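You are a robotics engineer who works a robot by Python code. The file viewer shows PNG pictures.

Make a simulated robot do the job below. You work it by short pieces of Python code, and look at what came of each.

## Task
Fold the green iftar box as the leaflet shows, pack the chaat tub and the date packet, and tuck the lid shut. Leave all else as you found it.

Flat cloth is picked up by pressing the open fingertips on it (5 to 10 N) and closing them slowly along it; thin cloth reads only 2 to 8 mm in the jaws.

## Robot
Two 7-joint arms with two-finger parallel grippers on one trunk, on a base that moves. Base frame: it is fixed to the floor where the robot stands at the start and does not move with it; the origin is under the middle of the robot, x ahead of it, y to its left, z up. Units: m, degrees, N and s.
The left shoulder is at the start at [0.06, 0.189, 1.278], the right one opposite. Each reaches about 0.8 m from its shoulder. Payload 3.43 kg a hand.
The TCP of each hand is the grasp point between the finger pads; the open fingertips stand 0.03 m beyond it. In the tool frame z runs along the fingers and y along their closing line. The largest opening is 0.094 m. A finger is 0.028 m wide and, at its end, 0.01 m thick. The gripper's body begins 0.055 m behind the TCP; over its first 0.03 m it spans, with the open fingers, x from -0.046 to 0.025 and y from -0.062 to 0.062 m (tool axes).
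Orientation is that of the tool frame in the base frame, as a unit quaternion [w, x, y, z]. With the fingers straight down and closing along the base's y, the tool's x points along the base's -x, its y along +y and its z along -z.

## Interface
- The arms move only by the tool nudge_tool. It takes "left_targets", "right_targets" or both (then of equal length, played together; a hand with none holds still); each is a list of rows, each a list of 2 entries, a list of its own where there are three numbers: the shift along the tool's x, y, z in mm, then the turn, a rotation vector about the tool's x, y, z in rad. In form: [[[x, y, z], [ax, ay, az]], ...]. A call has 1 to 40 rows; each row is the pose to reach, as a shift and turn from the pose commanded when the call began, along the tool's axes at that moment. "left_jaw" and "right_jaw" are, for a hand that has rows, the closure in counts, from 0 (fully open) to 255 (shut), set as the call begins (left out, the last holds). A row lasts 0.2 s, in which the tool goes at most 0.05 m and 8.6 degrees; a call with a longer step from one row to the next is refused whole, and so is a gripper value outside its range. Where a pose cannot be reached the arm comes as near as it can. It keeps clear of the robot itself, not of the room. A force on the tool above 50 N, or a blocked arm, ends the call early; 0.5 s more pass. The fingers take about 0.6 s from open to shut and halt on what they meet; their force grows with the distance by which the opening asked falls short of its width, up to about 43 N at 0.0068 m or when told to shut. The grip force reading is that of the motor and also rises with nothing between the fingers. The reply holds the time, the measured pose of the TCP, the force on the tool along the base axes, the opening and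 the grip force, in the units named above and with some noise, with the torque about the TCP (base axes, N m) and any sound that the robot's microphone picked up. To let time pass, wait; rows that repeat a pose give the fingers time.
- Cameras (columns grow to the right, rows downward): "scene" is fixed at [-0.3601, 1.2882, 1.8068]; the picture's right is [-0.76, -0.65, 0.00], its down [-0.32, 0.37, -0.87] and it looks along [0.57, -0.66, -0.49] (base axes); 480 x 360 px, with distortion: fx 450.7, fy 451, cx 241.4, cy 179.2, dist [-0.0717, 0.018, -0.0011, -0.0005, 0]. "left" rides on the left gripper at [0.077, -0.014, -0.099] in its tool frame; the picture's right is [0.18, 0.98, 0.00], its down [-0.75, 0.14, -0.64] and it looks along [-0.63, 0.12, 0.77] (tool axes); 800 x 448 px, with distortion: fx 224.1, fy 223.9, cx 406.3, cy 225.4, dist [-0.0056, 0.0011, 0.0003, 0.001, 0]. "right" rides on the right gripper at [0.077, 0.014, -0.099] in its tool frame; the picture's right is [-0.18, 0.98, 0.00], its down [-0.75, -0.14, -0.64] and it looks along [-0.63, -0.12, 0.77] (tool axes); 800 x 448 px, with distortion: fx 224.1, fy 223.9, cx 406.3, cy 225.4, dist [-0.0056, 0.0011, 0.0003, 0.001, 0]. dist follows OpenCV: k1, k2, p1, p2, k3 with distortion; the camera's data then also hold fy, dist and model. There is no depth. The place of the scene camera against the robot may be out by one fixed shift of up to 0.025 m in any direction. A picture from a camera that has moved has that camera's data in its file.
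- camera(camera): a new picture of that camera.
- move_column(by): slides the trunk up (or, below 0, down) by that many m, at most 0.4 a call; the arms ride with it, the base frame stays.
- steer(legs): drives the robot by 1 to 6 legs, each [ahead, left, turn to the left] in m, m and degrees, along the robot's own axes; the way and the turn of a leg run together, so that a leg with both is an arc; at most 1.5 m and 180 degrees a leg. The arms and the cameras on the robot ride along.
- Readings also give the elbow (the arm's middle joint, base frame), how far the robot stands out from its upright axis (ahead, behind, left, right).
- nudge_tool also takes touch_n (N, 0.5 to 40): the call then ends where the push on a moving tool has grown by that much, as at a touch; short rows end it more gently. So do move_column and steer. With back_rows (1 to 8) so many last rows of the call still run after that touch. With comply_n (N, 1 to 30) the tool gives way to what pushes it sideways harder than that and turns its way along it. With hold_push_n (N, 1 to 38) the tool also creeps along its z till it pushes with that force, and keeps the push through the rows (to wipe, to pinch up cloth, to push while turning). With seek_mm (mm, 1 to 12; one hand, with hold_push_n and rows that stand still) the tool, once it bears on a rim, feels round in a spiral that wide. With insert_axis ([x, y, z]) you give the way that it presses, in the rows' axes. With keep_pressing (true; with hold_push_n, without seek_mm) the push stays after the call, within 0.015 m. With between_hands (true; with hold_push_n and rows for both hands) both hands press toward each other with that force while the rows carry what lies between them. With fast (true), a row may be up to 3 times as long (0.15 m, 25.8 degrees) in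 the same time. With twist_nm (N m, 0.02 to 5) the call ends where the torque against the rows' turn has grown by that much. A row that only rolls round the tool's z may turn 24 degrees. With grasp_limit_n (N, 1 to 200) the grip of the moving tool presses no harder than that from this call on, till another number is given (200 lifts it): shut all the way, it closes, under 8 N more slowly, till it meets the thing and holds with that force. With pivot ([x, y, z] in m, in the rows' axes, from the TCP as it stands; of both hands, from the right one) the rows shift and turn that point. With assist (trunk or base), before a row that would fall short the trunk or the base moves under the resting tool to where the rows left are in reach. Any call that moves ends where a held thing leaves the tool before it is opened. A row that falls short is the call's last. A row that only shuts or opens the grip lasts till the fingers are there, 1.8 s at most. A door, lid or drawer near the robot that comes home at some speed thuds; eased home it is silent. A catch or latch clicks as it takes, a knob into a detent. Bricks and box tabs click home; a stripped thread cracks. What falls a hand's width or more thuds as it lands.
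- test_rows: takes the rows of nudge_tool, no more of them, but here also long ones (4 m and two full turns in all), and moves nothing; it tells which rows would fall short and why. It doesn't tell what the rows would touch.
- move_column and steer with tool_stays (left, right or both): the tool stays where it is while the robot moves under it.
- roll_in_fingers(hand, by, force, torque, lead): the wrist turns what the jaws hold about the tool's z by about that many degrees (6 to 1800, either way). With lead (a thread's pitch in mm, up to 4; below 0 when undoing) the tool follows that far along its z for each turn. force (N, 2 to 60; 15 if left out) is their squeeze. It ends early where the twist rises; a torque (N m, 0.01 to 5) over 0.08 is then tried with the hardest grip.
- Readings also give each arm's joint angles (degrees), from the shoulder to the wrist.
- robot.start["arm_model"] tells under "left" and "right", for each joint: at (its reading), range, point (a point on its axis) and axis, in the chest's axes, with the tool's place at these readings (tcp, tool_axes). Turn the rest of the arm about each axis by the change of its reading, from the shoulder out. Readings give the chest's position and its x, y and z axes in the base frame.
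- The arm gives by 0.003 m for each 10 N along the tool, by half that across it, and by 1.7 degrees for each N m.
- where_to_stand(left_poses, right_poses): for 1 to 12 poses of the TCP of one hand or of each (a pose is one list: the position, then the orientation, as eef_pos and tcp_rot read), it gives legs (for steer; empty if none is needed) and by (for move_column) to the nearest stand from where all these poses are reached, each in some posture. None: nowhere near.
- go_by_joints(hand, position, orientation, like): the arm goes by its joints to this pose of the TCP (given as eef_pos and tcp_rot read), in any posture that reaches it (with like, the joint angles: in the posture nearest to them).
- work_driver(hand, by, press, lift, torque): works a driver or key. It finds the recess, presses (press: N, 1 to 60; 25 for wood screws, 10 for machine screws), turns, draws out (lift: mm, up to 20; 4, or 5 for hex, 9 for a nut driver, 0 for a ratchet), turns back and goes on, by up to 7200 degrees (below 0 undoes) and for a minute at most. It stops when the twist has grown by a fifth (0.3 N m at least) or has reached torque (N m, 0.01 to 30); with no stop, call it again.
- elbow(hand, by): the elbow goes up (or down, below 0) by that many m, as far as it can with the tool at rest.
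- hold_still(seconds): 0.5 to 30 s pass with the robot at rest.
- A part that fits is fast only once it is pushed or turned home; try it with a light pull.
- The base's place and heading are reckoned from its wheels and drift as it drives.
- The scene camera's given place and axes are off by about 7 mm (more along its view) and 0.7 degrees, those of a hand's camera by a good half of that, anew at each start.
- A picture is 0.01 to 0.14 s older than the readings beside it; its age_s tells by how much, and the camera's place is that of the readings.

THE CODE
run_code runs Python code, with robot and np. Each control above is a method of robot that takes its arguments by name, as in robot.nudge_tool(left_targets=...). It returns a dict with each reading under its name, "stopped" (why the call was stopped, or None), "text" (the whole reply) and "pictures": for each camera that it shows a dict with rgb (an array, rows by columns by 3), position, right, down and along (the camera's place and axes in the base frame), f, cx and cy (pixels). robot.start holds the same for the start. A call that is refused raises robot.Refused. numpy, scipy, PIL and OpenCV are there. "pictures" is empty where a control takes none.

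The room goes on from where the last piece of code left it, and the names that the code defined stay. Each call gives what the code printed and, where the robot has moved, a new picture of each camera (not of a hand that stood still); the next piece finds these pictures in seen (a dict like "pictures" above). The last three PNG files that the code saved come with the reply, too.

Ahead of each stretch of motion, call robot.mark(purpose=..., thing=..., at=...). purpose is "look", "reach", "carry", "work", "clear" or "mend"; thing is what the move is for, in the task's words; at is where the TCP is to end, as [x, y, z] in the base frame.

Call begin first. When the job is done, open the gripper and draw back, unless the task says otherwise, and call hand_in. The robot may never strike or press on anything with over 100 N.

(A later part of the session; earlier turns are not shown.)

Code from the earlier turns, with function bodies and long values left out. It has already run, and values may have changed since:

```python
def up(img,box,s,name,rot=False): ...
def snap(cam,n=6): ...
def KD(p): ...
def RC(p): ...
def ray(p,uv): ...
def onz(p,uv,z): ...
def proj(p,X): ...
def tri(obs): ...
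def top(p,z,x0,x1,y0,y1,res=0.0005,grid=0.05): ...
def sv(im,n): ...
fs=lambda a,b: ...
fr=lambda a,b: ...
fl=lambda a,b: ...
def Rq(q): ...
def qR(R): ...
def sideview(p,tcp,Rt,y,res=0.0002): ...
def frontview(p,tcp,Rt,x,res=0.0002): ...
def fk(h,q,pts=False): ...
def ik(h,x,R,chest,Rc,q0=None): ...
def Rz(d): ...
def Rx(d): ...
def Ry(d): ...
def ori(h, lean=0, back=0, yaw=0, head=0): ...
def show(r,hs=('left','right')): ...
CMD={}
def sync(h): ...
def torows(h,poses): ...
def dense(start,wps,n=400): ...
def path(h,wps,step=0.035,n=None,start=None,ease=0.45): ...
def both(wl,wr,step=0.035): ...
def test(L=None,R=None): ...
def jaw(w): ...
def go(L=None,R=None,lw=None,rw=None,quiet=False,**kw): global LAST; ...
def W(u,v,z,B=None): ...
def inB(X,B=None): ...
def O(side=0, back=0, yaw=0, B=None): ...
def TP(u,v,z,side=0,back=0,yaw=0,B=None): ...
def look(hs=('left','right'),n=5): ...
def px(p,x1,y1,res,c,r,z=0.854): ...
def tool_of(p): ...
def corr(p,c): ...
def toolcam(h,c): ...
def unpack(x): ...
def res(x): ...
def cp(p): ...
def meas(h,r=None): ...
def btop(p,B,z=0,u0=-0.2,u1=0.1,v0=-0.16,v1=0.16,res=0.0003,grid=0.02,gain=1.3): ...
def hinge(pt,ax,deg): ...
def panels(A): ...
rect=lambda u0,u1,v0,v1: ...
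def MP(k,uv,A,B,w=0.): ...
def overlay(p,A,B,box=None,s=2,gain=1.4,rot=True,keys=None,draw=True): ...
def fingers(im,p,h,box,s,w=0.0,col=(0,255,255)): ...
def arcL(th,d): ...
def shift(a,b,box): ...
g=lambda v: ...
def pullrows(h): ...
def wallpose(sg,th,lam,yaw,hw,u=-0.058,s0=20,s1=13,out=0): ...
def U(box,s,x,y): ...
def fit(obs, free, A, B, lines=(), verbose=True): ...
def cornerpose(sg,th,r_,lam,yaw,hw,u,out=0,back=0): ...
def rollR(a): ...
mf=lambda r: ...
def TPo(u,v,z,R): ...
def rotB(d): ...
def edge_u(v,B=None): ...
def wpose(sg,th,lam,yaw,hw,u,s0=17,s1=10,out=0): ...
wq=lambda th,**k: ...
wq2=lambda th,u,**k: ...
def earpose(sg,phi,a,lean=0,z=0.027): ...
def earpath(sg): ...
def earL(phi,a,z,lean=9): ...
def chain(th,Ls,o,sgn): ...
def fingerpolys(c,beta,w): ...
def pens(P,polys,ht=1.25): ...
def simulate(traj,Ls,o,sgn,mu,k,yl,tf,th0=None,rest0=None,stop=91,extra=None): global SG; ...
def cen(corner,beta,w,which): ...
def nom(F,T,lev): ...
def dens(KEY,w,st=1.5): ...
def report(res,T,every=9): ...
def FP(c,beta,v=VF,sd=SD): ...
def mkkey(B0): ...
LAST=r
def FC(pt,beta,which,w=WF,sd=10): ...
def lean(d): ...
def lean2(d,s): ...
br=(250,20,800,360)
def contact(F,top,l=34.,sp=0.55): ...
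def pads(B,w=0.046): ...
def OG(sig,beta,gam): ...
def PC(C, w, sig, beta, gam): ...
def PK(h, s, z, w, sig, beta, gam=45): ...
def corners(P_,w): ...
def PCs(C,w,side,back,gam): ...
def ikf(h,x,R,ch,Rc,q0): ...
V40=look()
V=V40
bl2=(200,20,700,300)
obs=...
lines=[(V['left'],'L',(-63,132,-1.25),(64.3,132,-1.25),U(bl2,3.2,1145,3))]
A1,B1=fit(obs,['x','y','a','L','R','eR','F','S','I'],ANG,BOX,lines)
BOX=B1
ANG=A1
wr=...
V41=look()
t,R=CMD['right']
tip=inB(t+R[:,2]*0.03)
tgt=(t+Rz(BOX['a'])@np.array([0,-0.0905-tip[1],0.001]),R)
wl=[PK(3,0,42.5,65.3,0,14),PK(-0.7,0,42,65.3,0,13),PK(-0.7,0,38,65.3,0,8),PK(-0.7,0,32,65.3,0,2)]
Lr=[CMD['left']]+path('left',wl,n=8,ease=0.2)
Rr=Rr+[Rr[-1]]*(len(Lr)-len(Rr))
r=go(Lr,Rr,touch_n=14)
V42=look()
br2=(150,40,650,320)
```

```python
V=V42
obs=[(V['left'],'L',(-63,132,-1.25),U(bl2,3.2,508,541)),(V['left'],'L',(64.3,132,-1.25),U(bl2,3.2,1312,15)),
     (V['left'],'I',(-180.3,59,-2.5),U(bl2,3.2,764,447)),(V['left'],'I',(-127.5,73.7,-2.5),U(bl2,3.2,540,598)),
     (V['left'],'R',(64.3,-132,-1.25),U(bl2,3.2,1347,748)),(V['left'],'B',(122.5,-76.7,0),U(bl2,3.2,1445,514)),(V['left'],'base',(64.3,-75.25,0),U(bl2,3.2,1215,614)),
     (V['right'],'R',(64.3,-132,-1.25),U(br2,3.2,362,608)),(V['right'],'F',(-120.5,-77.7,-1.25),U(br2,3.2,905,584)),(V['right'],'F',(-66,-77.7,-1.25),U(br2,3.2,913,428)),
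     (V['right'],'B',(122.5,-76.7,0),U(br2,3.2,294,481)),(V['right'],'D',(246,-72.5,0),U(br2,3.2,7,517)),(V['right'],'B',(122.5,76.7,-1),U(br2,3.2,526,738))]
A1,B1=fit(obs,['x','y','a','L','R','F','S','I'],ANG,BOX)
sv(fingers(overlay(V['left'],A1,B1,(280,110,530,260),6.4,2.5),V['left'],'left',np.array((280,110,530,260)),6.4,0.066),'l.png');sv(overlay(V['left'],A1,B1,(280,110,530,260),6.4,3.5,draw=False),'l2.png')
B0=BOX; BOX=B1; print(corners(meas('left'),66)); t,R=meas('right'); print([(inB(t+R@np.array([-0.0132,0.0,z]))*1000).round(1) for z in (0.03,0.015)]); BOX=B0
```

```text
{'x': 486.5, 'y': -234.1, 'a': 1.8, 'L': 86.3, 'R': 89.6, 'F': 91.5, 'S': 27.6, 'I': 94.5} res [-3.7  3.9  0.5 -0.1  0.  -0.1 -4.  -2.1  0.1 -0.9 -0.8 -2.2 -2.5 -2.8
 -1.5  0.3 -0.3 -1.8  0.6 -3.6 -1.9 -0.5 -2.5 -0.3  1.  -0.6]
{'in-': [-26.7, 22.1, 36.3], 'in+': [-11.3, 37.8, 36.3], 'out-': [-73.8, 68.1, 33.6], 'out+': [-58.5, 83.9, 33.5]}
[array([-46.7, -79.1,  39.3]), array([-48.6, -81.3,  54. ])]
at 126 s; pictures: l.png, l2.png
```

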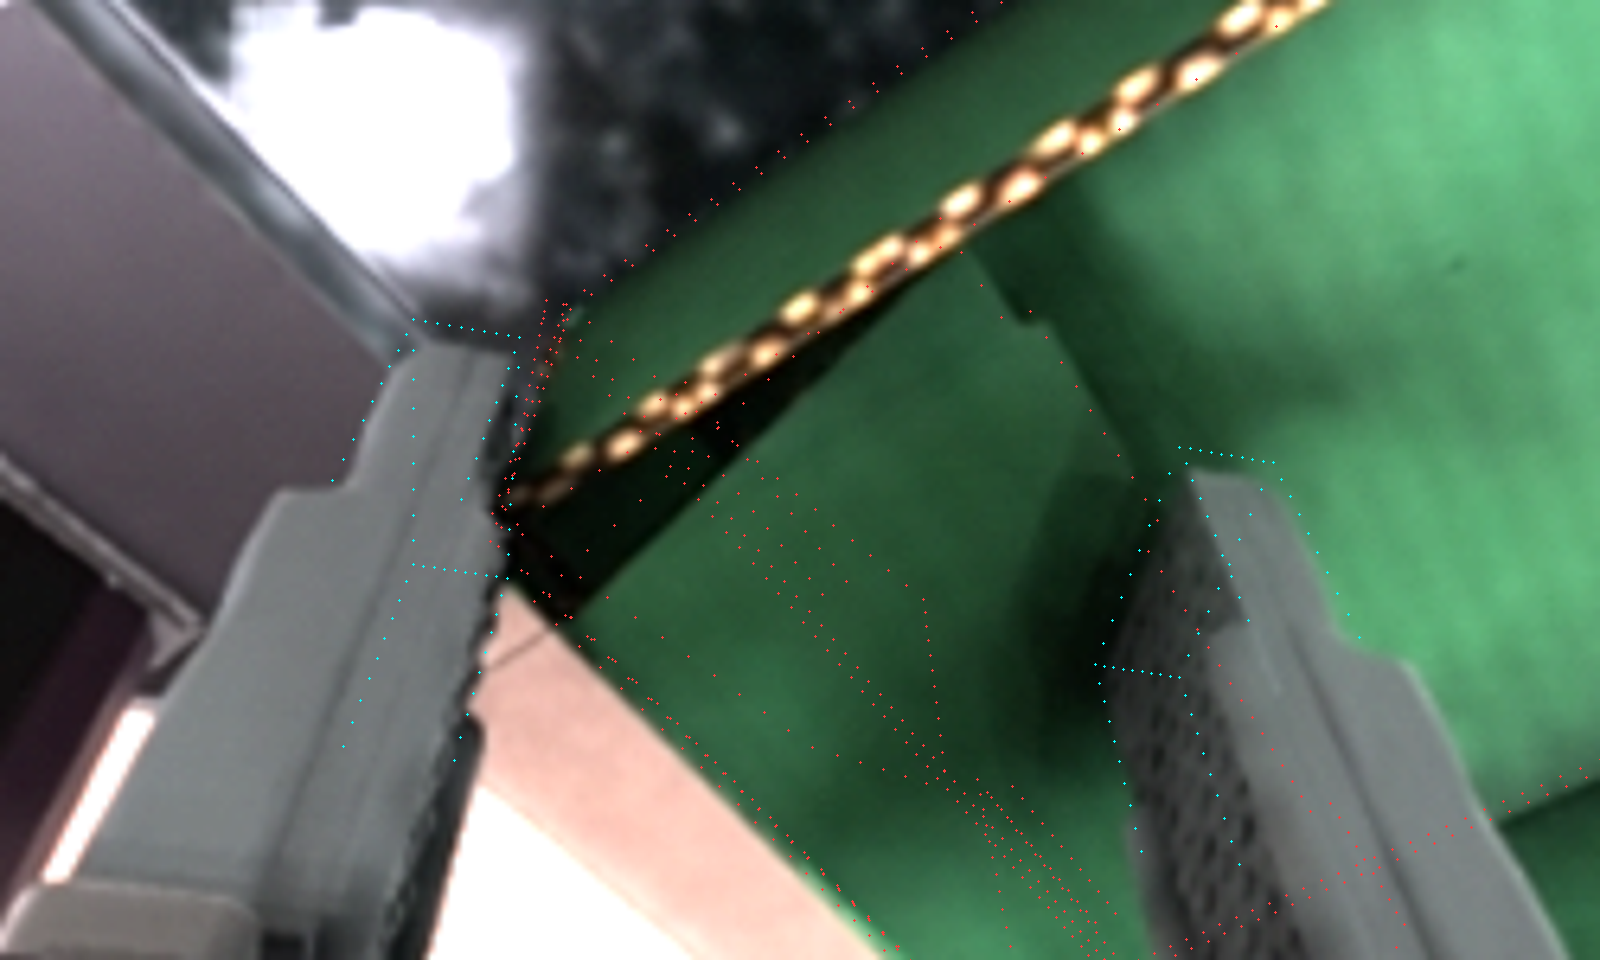

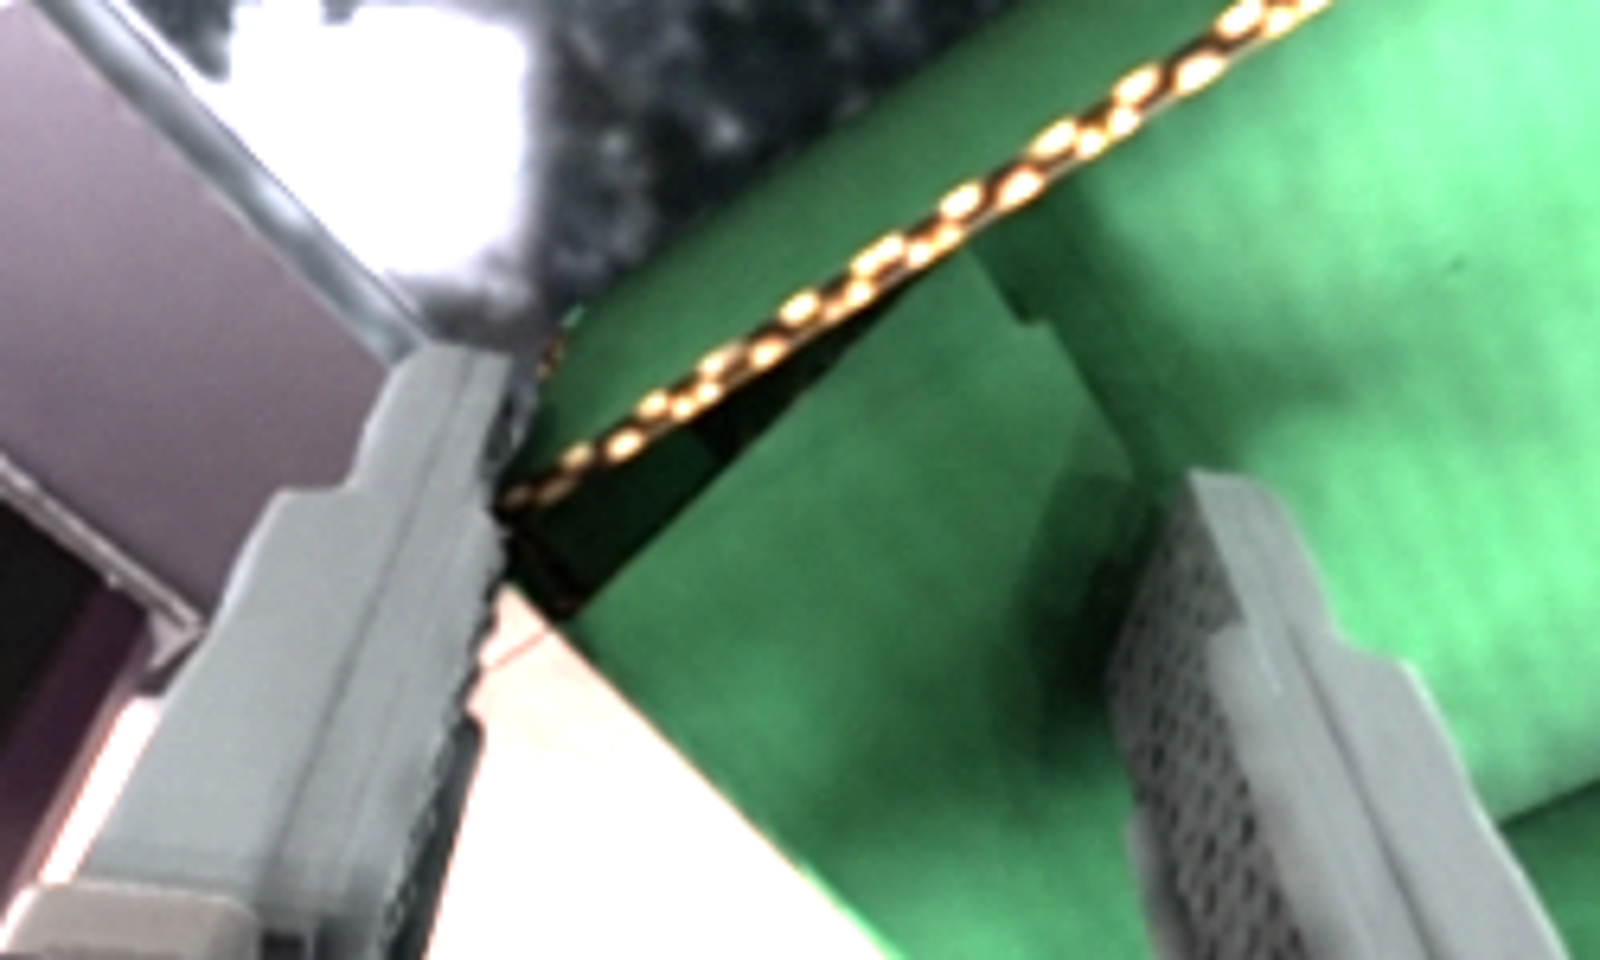

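```python
BOX=B1; ANG=A1
t,R=meas('left'); po=inB(t+R@np.array([0,-0.033,0.03]))*1000
d=np.array([1,-1])/2**.5; e=np.array([1,1])/2**.5; K=np.array([-67.25,77.7])
print('h,s',-(po[:2]-K)@d,(po[:2]-K)@e,po)
KK=po[:2]+e*((K-po[:2])@e)
def PK2(h,s,z,w,beta,gam,sig=0):
    R=OG(sig,beta,gam); g=np.radians(gam); d=np.array([np.cos(g),-np.sin(g)]); e=np.array([np.sin(g),np.cos(g)])
    p=KK-h*d+s*e
    return W(p[0]/1000,p[1]/1000,z/1000)-R@np.array([0,-w/2000,0.03]),R
CMD['left']=(t-np.array([0,0,0.0025]),R)
sync('right'); t,R=CMD['right']; Rb=Rz(BOX['a'])
Rr=path('right',[(t+Rb@np.array([-0.013,0.0,0.002]),R),(t+Rb@np.array([-0.014,0.0028,0.002]),R)],n=3,ease=0.2)
wl=[PK2(0,-0.5,30,66,0.5,46),PK2(-0.3,-1,26,66,0,51),PK2(-0.3,-1.5,22.5,66,0,56),PK2(-0.3,-2,20,66,0,61)]
Lr=[CMD['left']]+path('left',wl,n=7,ease=0.3)
Rr=Rr+[Rr[-1]]*(len(Lr)-len(Rr))
for p_ in Lr: print(corners(p_,66))
robot.mark(purpose='work',thing='iftar box inner wall',at=Lr[-1][0].round(4).tolist())
r=go(Lr,Rr,touch_n=18); print(corners(meas('left'),66))
V43=look()
sv(overlay(V43['left'],ANG,BOX,bl2,3.2,2.,draw=False),'l.png'); sv(overlay(V43['right'],ANG,BOX,br2,3.2,1.6,draw=False),'r.png')
```

```text
h,s -1.9911870286022098 -0.4207444224231968 [-66.13952938  75.99450692  33.52212228]
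{'in-': [-26.7, 22.1, 33.8], 'in+': [-11.3, 37.8, 33.8], 'out-': [-73.8, 68.1, 31.1], 'out+': [-58.5, 83.9, 31.0]}
{'in-': [-27.9, 21.1, 31.2], 'in+': [-12.2, 36.4, 31.2], 'out-': [-74.1, 68.3, 30.2], 'out+': [-58.3, 83.6, 30.2]}
{'in-': [-30.0, 19.3, 28.7], 'in+': [-13.7, 34.0, 28.7], 'out-': [-74.2, 68.3, 28.4], 'out+': [-57.8, 83.1, 28.4]}
{'in-': [-33.2, 17.4, 26.2], 'in+': [-16.2, 31.3, 26.2], 'out-': [-74.9, 68.5, 26.2], 'out+': [-57.9, 82.4, 26.2]}
{'in-': [-36.4, 15.6, 24.0], 'in+': [-18.7, 28.6, 24.0], 'out-': [-75.5, 68.8, 24.0], 'out+': [-57.8, 81.8, 24.0]}
{'in-': [-39.6, 14.1, 22.2], 'in+': [-21.3, 26.3, 22.2], 'out-': [-76.1, 69.1, 22.2], 'out+': [-57.8, 81.3, 22.2]}
{'in-': [-42.6, 12.9, 20.9], 'in+': [-23.8, 24.2, 20.9], 'out-': [-76.6, 69.4, 20.9], 'out+': [-57.8, 80.8, 20.9]}
{'in-': [-45.1, 12.0, 20.0], 'in+': [-25.8, 22.7, 20.0], 'out-': [-77.1, 69.7, 20.0], 'out+': [-57.8, 80.4, 20.0]}
t 128.1 stopped: stopped in row 8 (left hand): the force on the tool changed by as much as was asked; the commanded pose now lies on the row's line, as far along as the tool got
left [0.4386, -0.185, 0.9196] F [1.3, 4.5, 1.8] T [-0.03, -0.07, 0.02] w 0.0663 g 2.6 q [-20.3, 48.9, 56.4, 39.0, -1.6, 35.0, -127.0]
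right [0.4241, -0.332, 0.9314] F [-0.3, -4.6, -0.7] T [-0.17, -0.02, -0.02] w 0.0001 g 33.8 q [-7.7, 56.6, 17.7, 95.0, 69.1, 6.7, -149.9]
  err mm [7.5 3.9 7.7] deg [ 0.5 -0.8  4.1]
  err mm [-1.6 -2.9  0.3] deg [-0.8  0.2 -0. ]
  >> left joints allow a turn about the tool's z of: [40.0, -300.0]
  >> right joints allow a turn about the tool's z of: [340.0, -70.0]
  >> stopped in row 8 (left hand): the force on the tool changed by as much as was asked; the commanded pose now lies on the row's line, as far along as the tool got
{'in-': [-34.7, 16.5, 27.5], 'in+': [-16.2, 28.5, 27.8], 'out-': [-70.7, 71.8, 27.5], 'out+': [-52.2, 83.8, 27.9]}
at 128 s; pictures: scene, right, left, l.png, r.png
```

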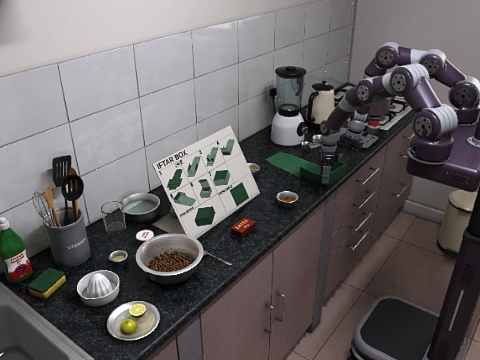

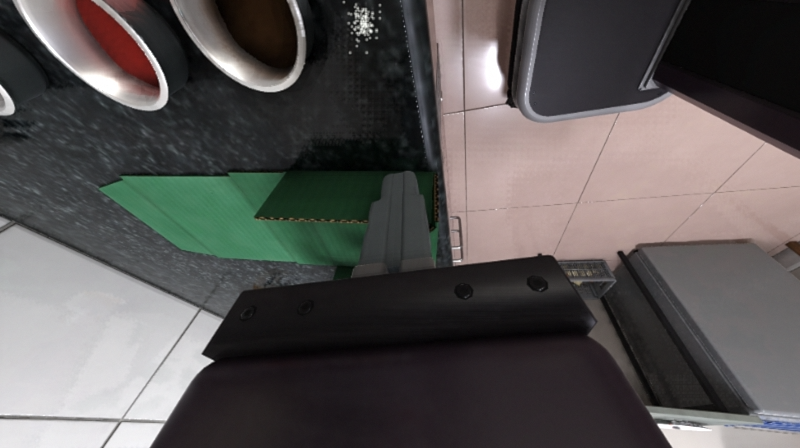

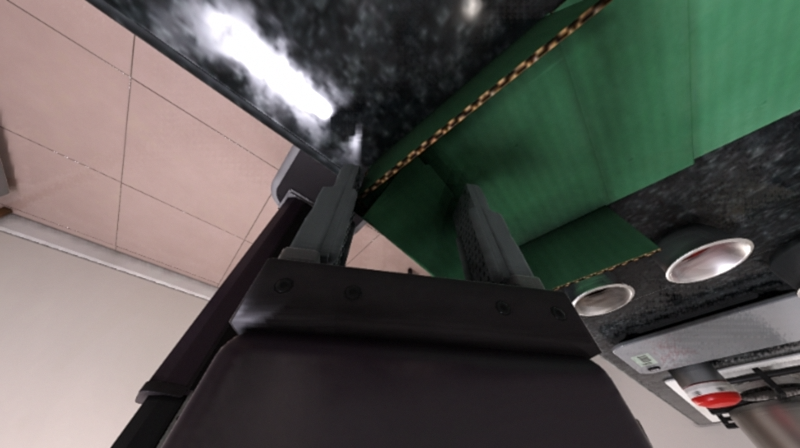

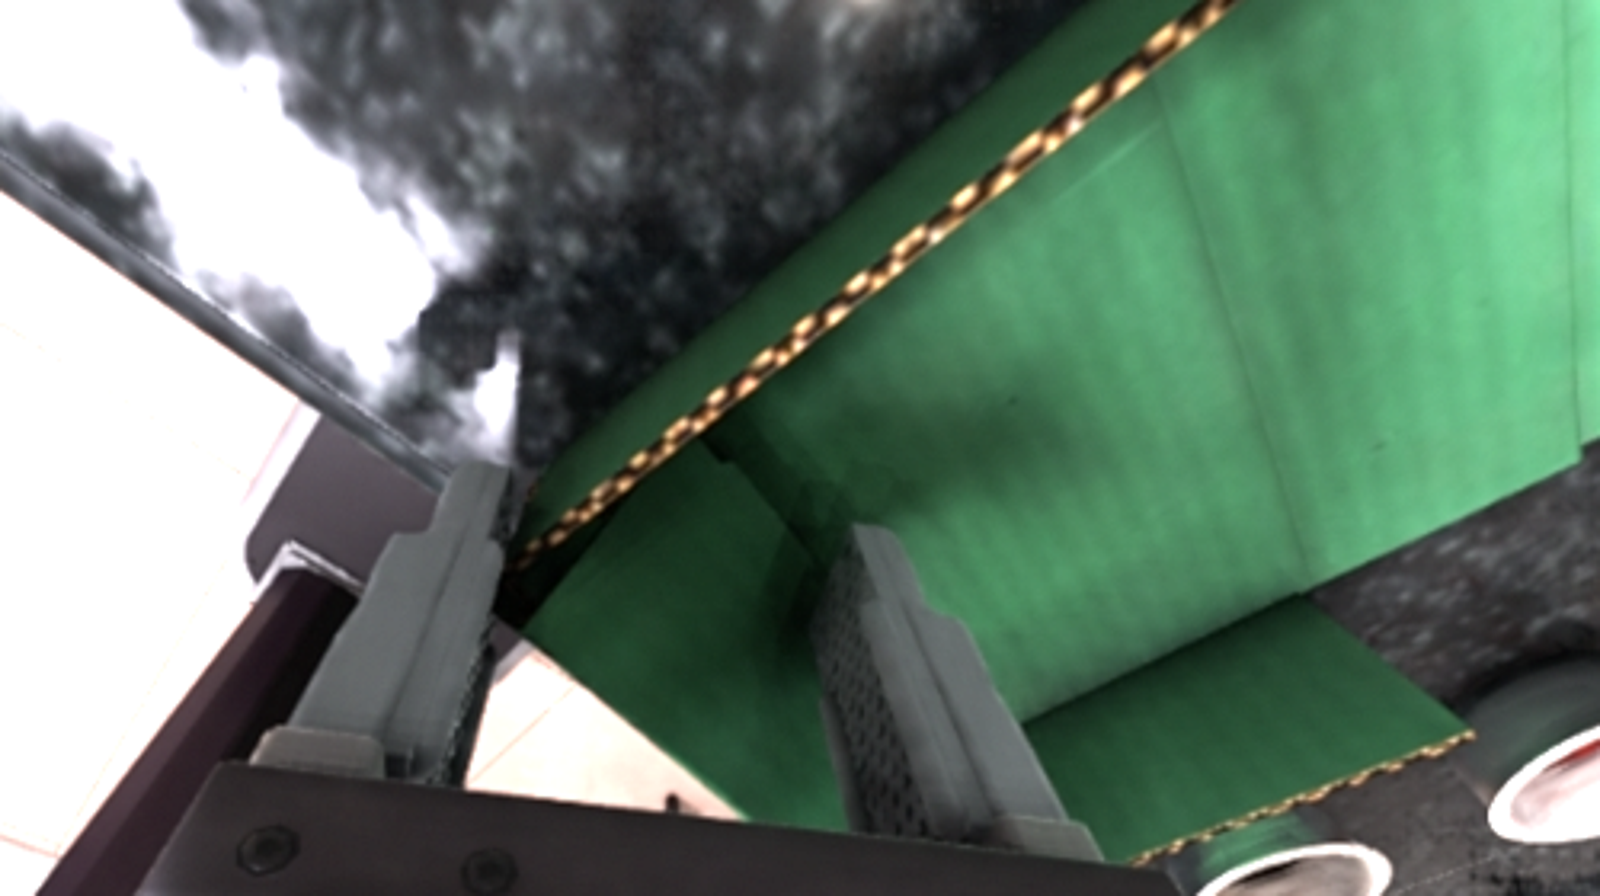

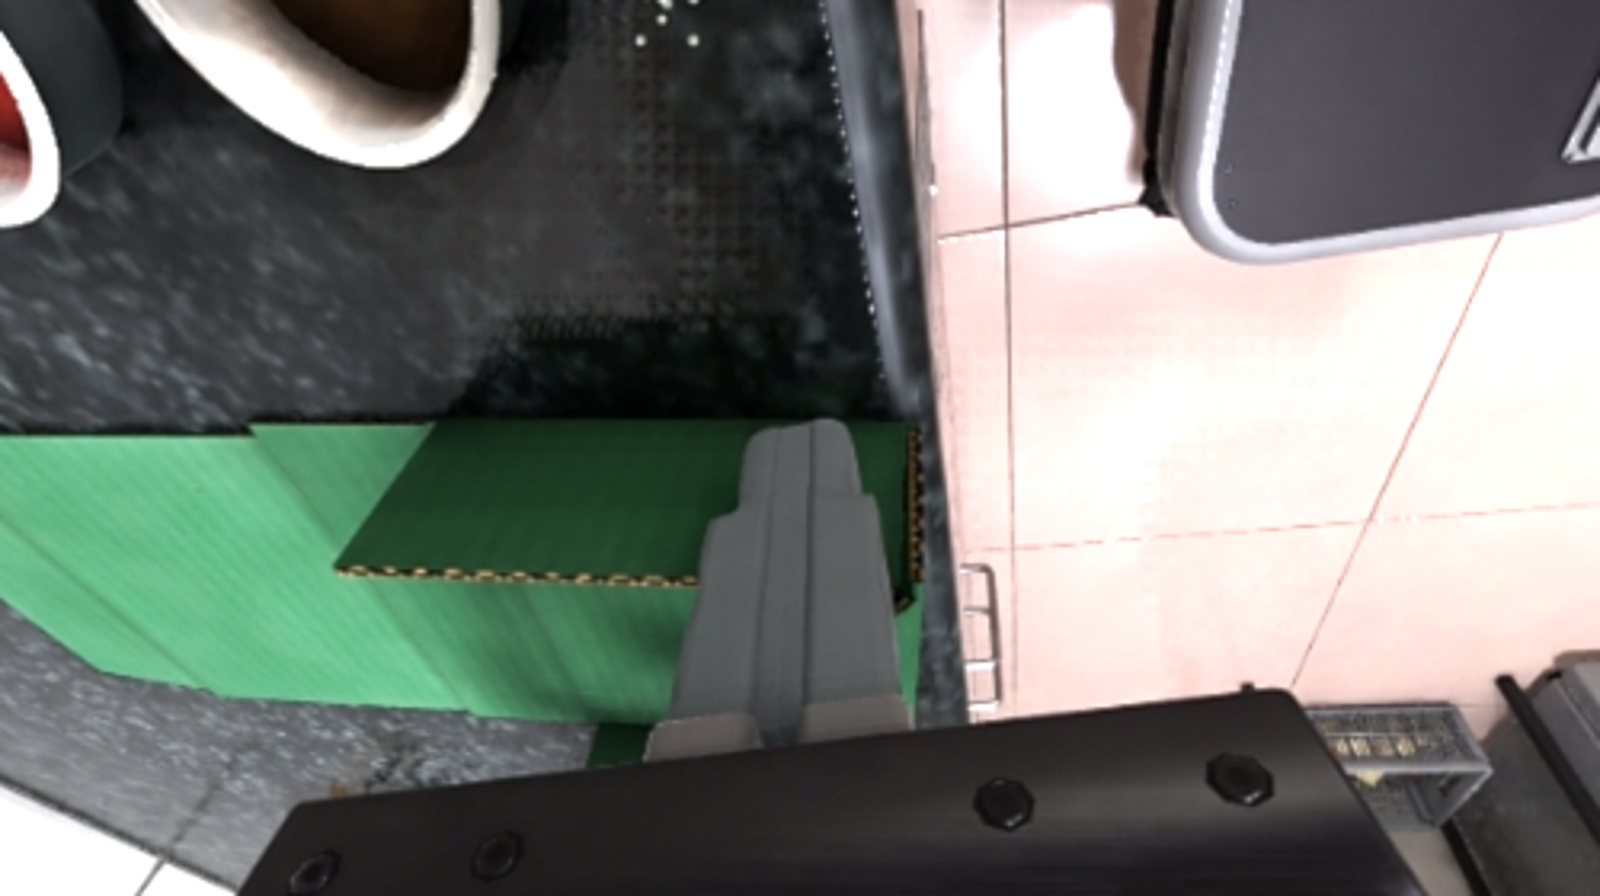

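```python
V=V43
obs=[(V['left'],'L',(-63,132,-1.25),U(bl2,3.2,508,570)),
     (V['left'],'I',(-180.3,59,-2.5),U(bl2,3.2,720,461)),(V['left'],'I',(-127.5,73.7,-2.5),U(bl2,3.2,522,630)),
     (V['left'],'R',(64.3,-132,-1.25),U(bl2,3.2,1474,735)),(V['left'],'B',(122.5,-76.7,0),U(bl2,3.2,1582,460)),(V['left'],'base',(64.3,-75.25,0),U(bl2,3.2,1305,594)),
     (V['right'],'R',(64.3,-132,-1.25),U(br2,3.2,335,570)),(V['right'],'F',(-120.5,-77.7,-1.25),U(br2,3.2,916,580)),(V['right'],'F',(-66,-77.7,-1.25),U(br2,3.2,914,428)),
     (V['right'],'B',(122.5,-76.7,0),U(br2,3.2,250,424)),(V['right'],'B',(122.5,76.7,-1),U(br2,3.2,470,715)),(V['right'],'base',(64.3,75.25,0),U(br2,3.2,596,724))]
lines=[(V['left'],'L',(-63,132,-1.25),(64.3,132,-1.25),U(bl2,3.2,1225,3)),(V['right'],'R',(-63,-132,-1.25),(64.3,-132,-1.25),U(br2,3.2,690,581)),
       (V['left'],'I',(-127.5,73.7,-2.5),(-127.5,-73.7,-2.5),U(bl2,3.2,745,818))]
A1,B1=fit(obs,['x','y','a','L','R','F','S','I'],ANG,BOX,lines)
bz=(280,110,530,260)
sv(fingers(overlay(V['left'],A1,B1,bz,6.4,3.),V['left'],'left',np.array(bz),6.4,0.066),'l.png')
sv(overlay(V['right'],A1,B1,br2,3.2,1.6),'r.png')
B0=BOX; BOX=B1; print(corners(meas('left'),66)); t,R=meas('right'); print([(inB(t+R@np.array([-0.0132,y,z]))*1000).round(1) for y in (-0.01,0.01) for z in (0.03,0.015)]); BOX=B0
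```

```text
{'x': 480.8, 'y': -241.6, 'a': -5.2, 'L': 87.7, 'R': 92.1, 'F': 88.4, 'S': 31.4, 'I': 106.1} res [-4.6  4.2 -0.1 -0.3 -4.2 -2.5 -0.2 -0.9 -1.9 -0.5 -3.5 -2.  -2.8 -0.2
 -0.3 -1.4 -0.8 -2.7 -3.4 -1.5 -0.6 -0.9 -1.1 -1.4 -0.1  0.3 -0.2]
{'in-': [-31.4, 20.2, 27.5], 'in+': [-14.6, 34.3, 27.8], 'out-': [-73.9, 70.7, 27.5], 'out+': [-57.1, 84.8, 27.9]}
[array([-37.5, -77.3,  42.6]), array([-39.1, -79.5,  57.4]), array([-57.2, -79.8,  40.2]), array([-58.8, -81.9,  54.9])]
at 128 s; pictures: l.png, r.png
```

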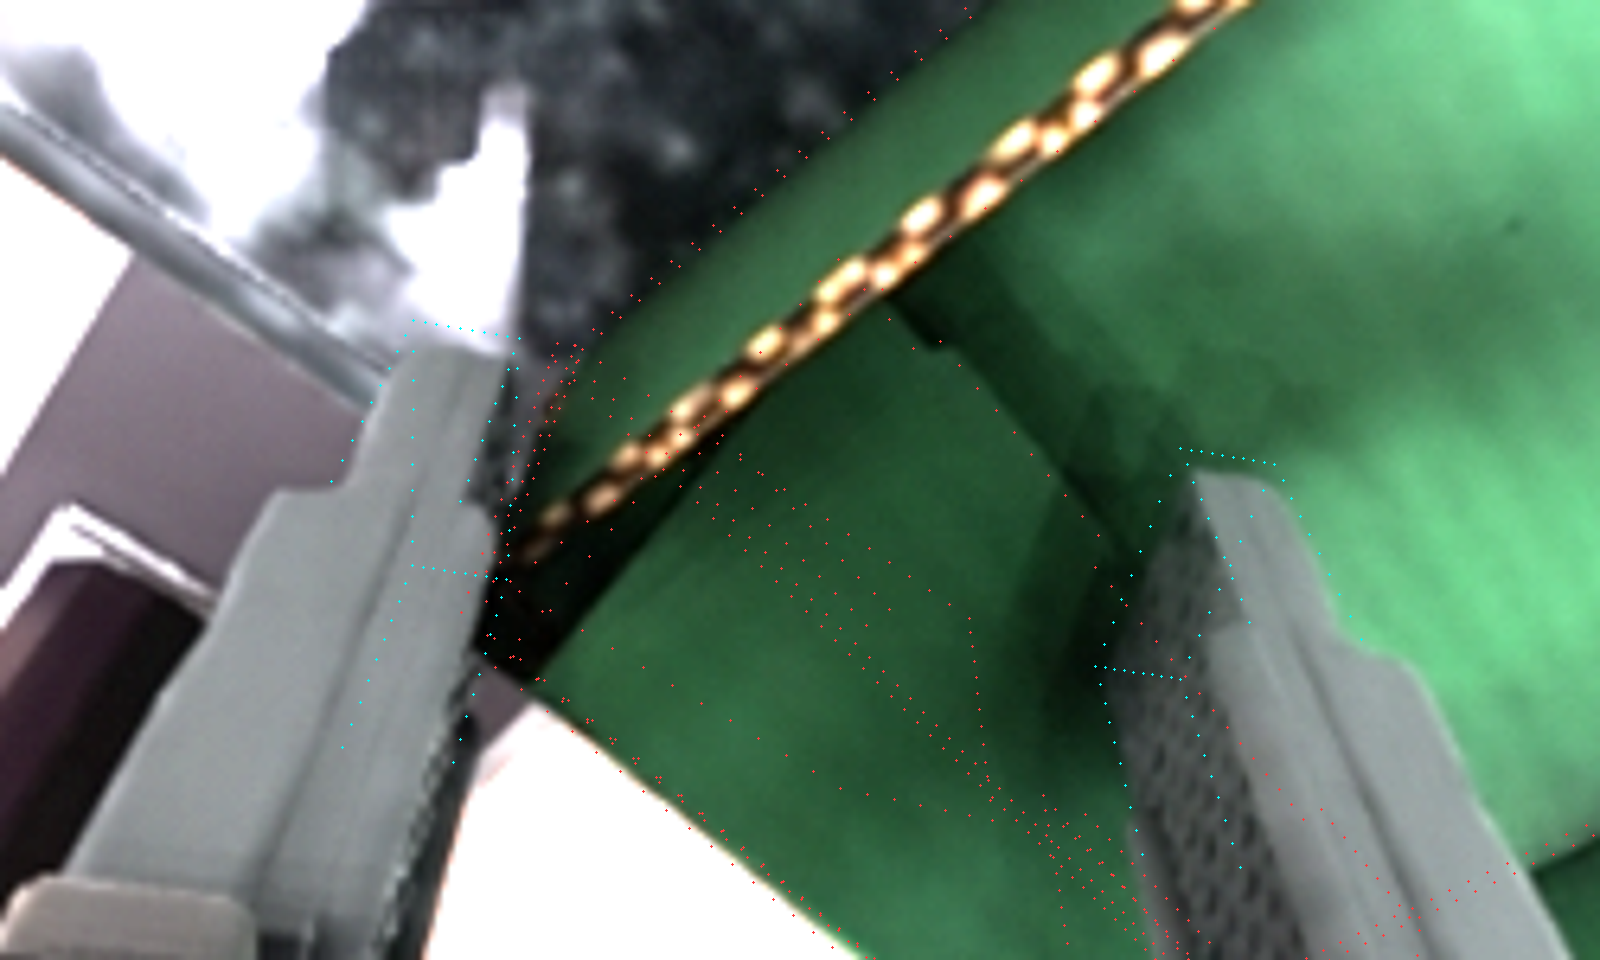

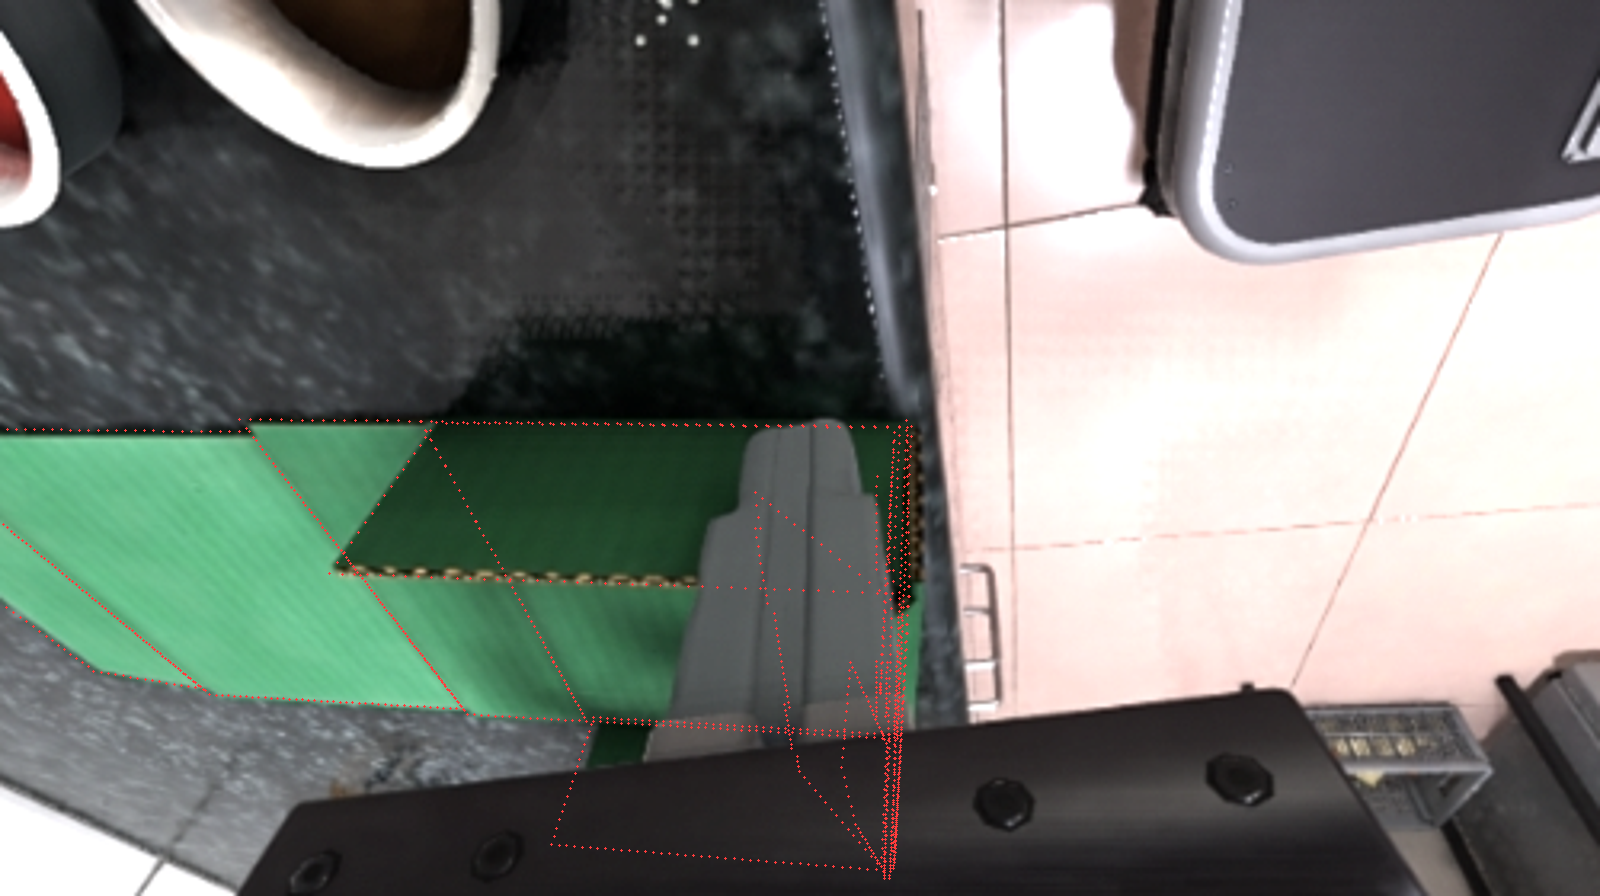

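```python
BOX=B1; ANG=A1
sync('right')
wr1=[TP(-0.047,-0.100,0.044,-10,8,94),TP(-0.051,-0.104,0.062,-16,6,68)]
wr2=[TP(-0.057,-0.088,0.069,-24,4,28),TP(-0.058,-0.073,0.058,-28,3,0)]
wr3=[TP(-0.058,-0.061,0.0545,-28,3,0),TP(-0.058,-0.061,0.046,-28,3,0)]
Rr=path('right',wr1+wr2+wr3,step=0.04); print(len(Rr)); test(None,Rr)
q=np.array(LAST['right_joint angles']); ch=np.array(LAST['chest position']); Rc=np.array(LAST['chest axes']).T
for p_,R_ in Rr:
    q,e=ikf('right',p_,R_,ch,Rc,q); print(q.round(),[(inB(p_+R_@np.array([x,y,0.03]))*1000).round(0).tolist() for y in (0.018,-0.018) for x in (0.013,-0.013)])
```

```text
19
every row is in reach
[  -6.   47.   33.   88.   77.    8. -157.] [[-63.0, -114.0, 39.0], [-66.0, -88.0, 43.0], [-28.0, -111.0, 44.0], [-31.0, -86.0, 48.0]]
[  -5.   47.   33.   89.   79.    9. -155.] [[-65.0, -115.0, 42.0], [-66.0, -89.0, 47.0], [-30.0, -114.0, 47.0], [-31.0, -89.0, 52.0]]
[  -4.   47.   31.   91.   79.   10. -152.] [[-67.0, -115.0, 46.0], [-66.0, -89.0, 52.0], [-32.0, -117.0, 50.0], [-30.0, -92.0, 56.0]]
[  -3.   48.   29.   92.   80.   11. -148.] [[-69.0, -114.0, 51.0], [-66.0, -89.0, 57.0], [-34.0, -119.0, 53.0], [-30.0, -94.0, 60.0]]
[  -3.   48.   27.   94.   81.   13. -144.] [[-71.0, -112.0, 55.0], [-65.0, -88.0, 61.0], [-36.0, -121.0, 56.0], [-30.0, -97.0, 63.0]]
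[  -2.   48.   26.   95.   82.   14. -141.] [[-72.0, -110.0, 58.0], [-64.0, -86.0, 65.0], [-38.0, -122.0, 58.0], [-30.0, -98.0, 65.0]]
[  -1.   49.   24.   96.   82.   16. -135.] [[-74.0, -107.0, 60.0], [-63.0, -85.0, 68.0], [-41.0, -122.0, 58.0], [-30.0, -100.0, 66.0]]
[  -1.   51.   22.   97.   82.   17. -129.] [[-75.0, -103.0, 62.0], [-62.0, -82.0, 70.0], [-44.0, -121.0, 59.0], [-31.0, -101.0, 67.0]]
[  -0.   52.   20.   98.   82.   19. -123.] [[-76.0, -98.0, 65.0], [-61.0, -79.0, 73.0], [-48.0, -119.0, 59.0], [-32.0, -100.0, 67.0]]
[   0.   52.   18.   99.   83.   20. -117.] [[-77.0, -93.0, 67.0], [-59.0, -76.0, 75.0], [-52.0, -117.0, 60.0], [-33.0, -100.0, 67.0]]
[   0.   53.   18.  100.   84.   21. -112.] [[-78.0, -87.0, 69.0], [-58.0, -72.0, 76.0], [-55.0, -113.0, 60.0], [-35.0, -99.0, 67.0]]
[   1.   54.   17.  100.   85.   23. -108.] [[-78.0, -82.0, 71.0], [-56.0, -69.0, 78.0], [-58.0, -110.0, 60.0], [-36.0, -98.0, 67.0]]
[   1.   54.   16.  101.   86.   24. -102.] [[-77.0, -77.0, 72.0], [-54.0, -67.0, 78.0], [-61.0, -107.0, 60.0], [-38.0, -97.0, 66.0]]
[  1.  55.  15. 101.  86.  25. -96.] [[-76.0, -73.0, 72.0], [-52.0, -66.0, 77.0], [-63.0, -104.0, 59.0], [-39.0, -96.0, 64.0]]
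[  1.  57.  14. 101.  86.  25. -91.] [[-75.0, -70.0, 71.0], [-50.0, -65.0, 76.0], [-66.0, -101.0, 57.0], [-40.0, -96.0, 61.0]]
[  1.  58.  13. 101.  87.  26. -87.] [[-74.0, -66.0, 70.0], [-48.0, -63.0, 73.0], [-67.0, -98.0, 54.0], [-42.0, -95.0, 57.0]]
[  1.  59.  12. 101.  88.  27. -83.] [[-72.0, -62.0, 68.0], [-47.0, -60.0, 70.0], [-69.0, -94.0, 51.0], [-43.0, -92.0, 54.0]]
[  1.  59.  12. 101.  89.  27. -80.] [[-71.0, -56.0, 65.0], [-45.0, -56.0, 67.0], [-71.0, -87.0, 48.0], [-45.0, -87.0, 50.0]]
[ -1.  61.  13.  98.  91.  27. -81.] [[-71.0, -45.0, 54.0], [-45.0, -45.0, 55.0], [-71.0, -77.0, 37.0], [-45.0, -77.0, 38.0]]
at 128 s; pictures: scene
```

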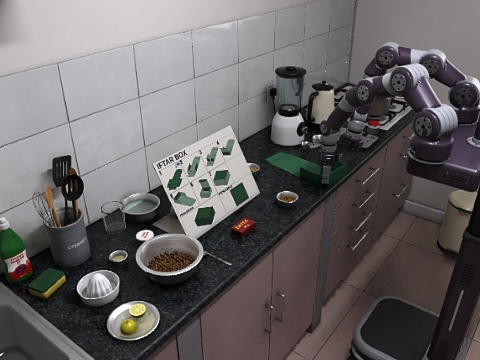

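```python
robot.mark(purpose='reach',thing='iftar box right side wall and top strip',at=wr2[-1][0].round(4).tolist())
r=go(None,path('right',wr1,step=0.05,ease=0.2),quiet=True)
r=go(None,path('right',wr2,step=0.05,ease=0.2),rw=0.036); show(r,['left'])
V44=look()
sv(overlay(V44['left'],ANG,BOX,bl2,3.2,2.),'l.png'); sv(fingers(overlay(V44['right'],ANG,BOX,br2,3.2,1.6),V44['right'],'right',np.array(br2),3.2,0.036),'r.png')
```

```text
t 131.6 stopped: None
right [0.4154, -0.3216, 0.9488] F [0.4, -0.4, 0.7] T [0.0, -0.02, -0.02] w 0.036 g 0.1 q [1.1, 59.0, 14.2, 98.9, 88.5, 27.8, -79.9]
  err mm [ 1.1  1.6 -0.1] deg [ 0.4  0.1 -0.1]
  >> right joints allow a turn about the tool's z of: [250.0, -140.0]
t 131.6 stopped: None
left [0.4381, -0.1852, 0.9212] F [0.1, 0.9, 0.9] T [-0.03, -0.03, 0.03] w 0.0659 g 0.5 q [-20.4, 48.9, 56.4, 38.9, -1.4, 35.0, -127.2]
at 132 s; pictures: scene, right, l.png, r.png
```

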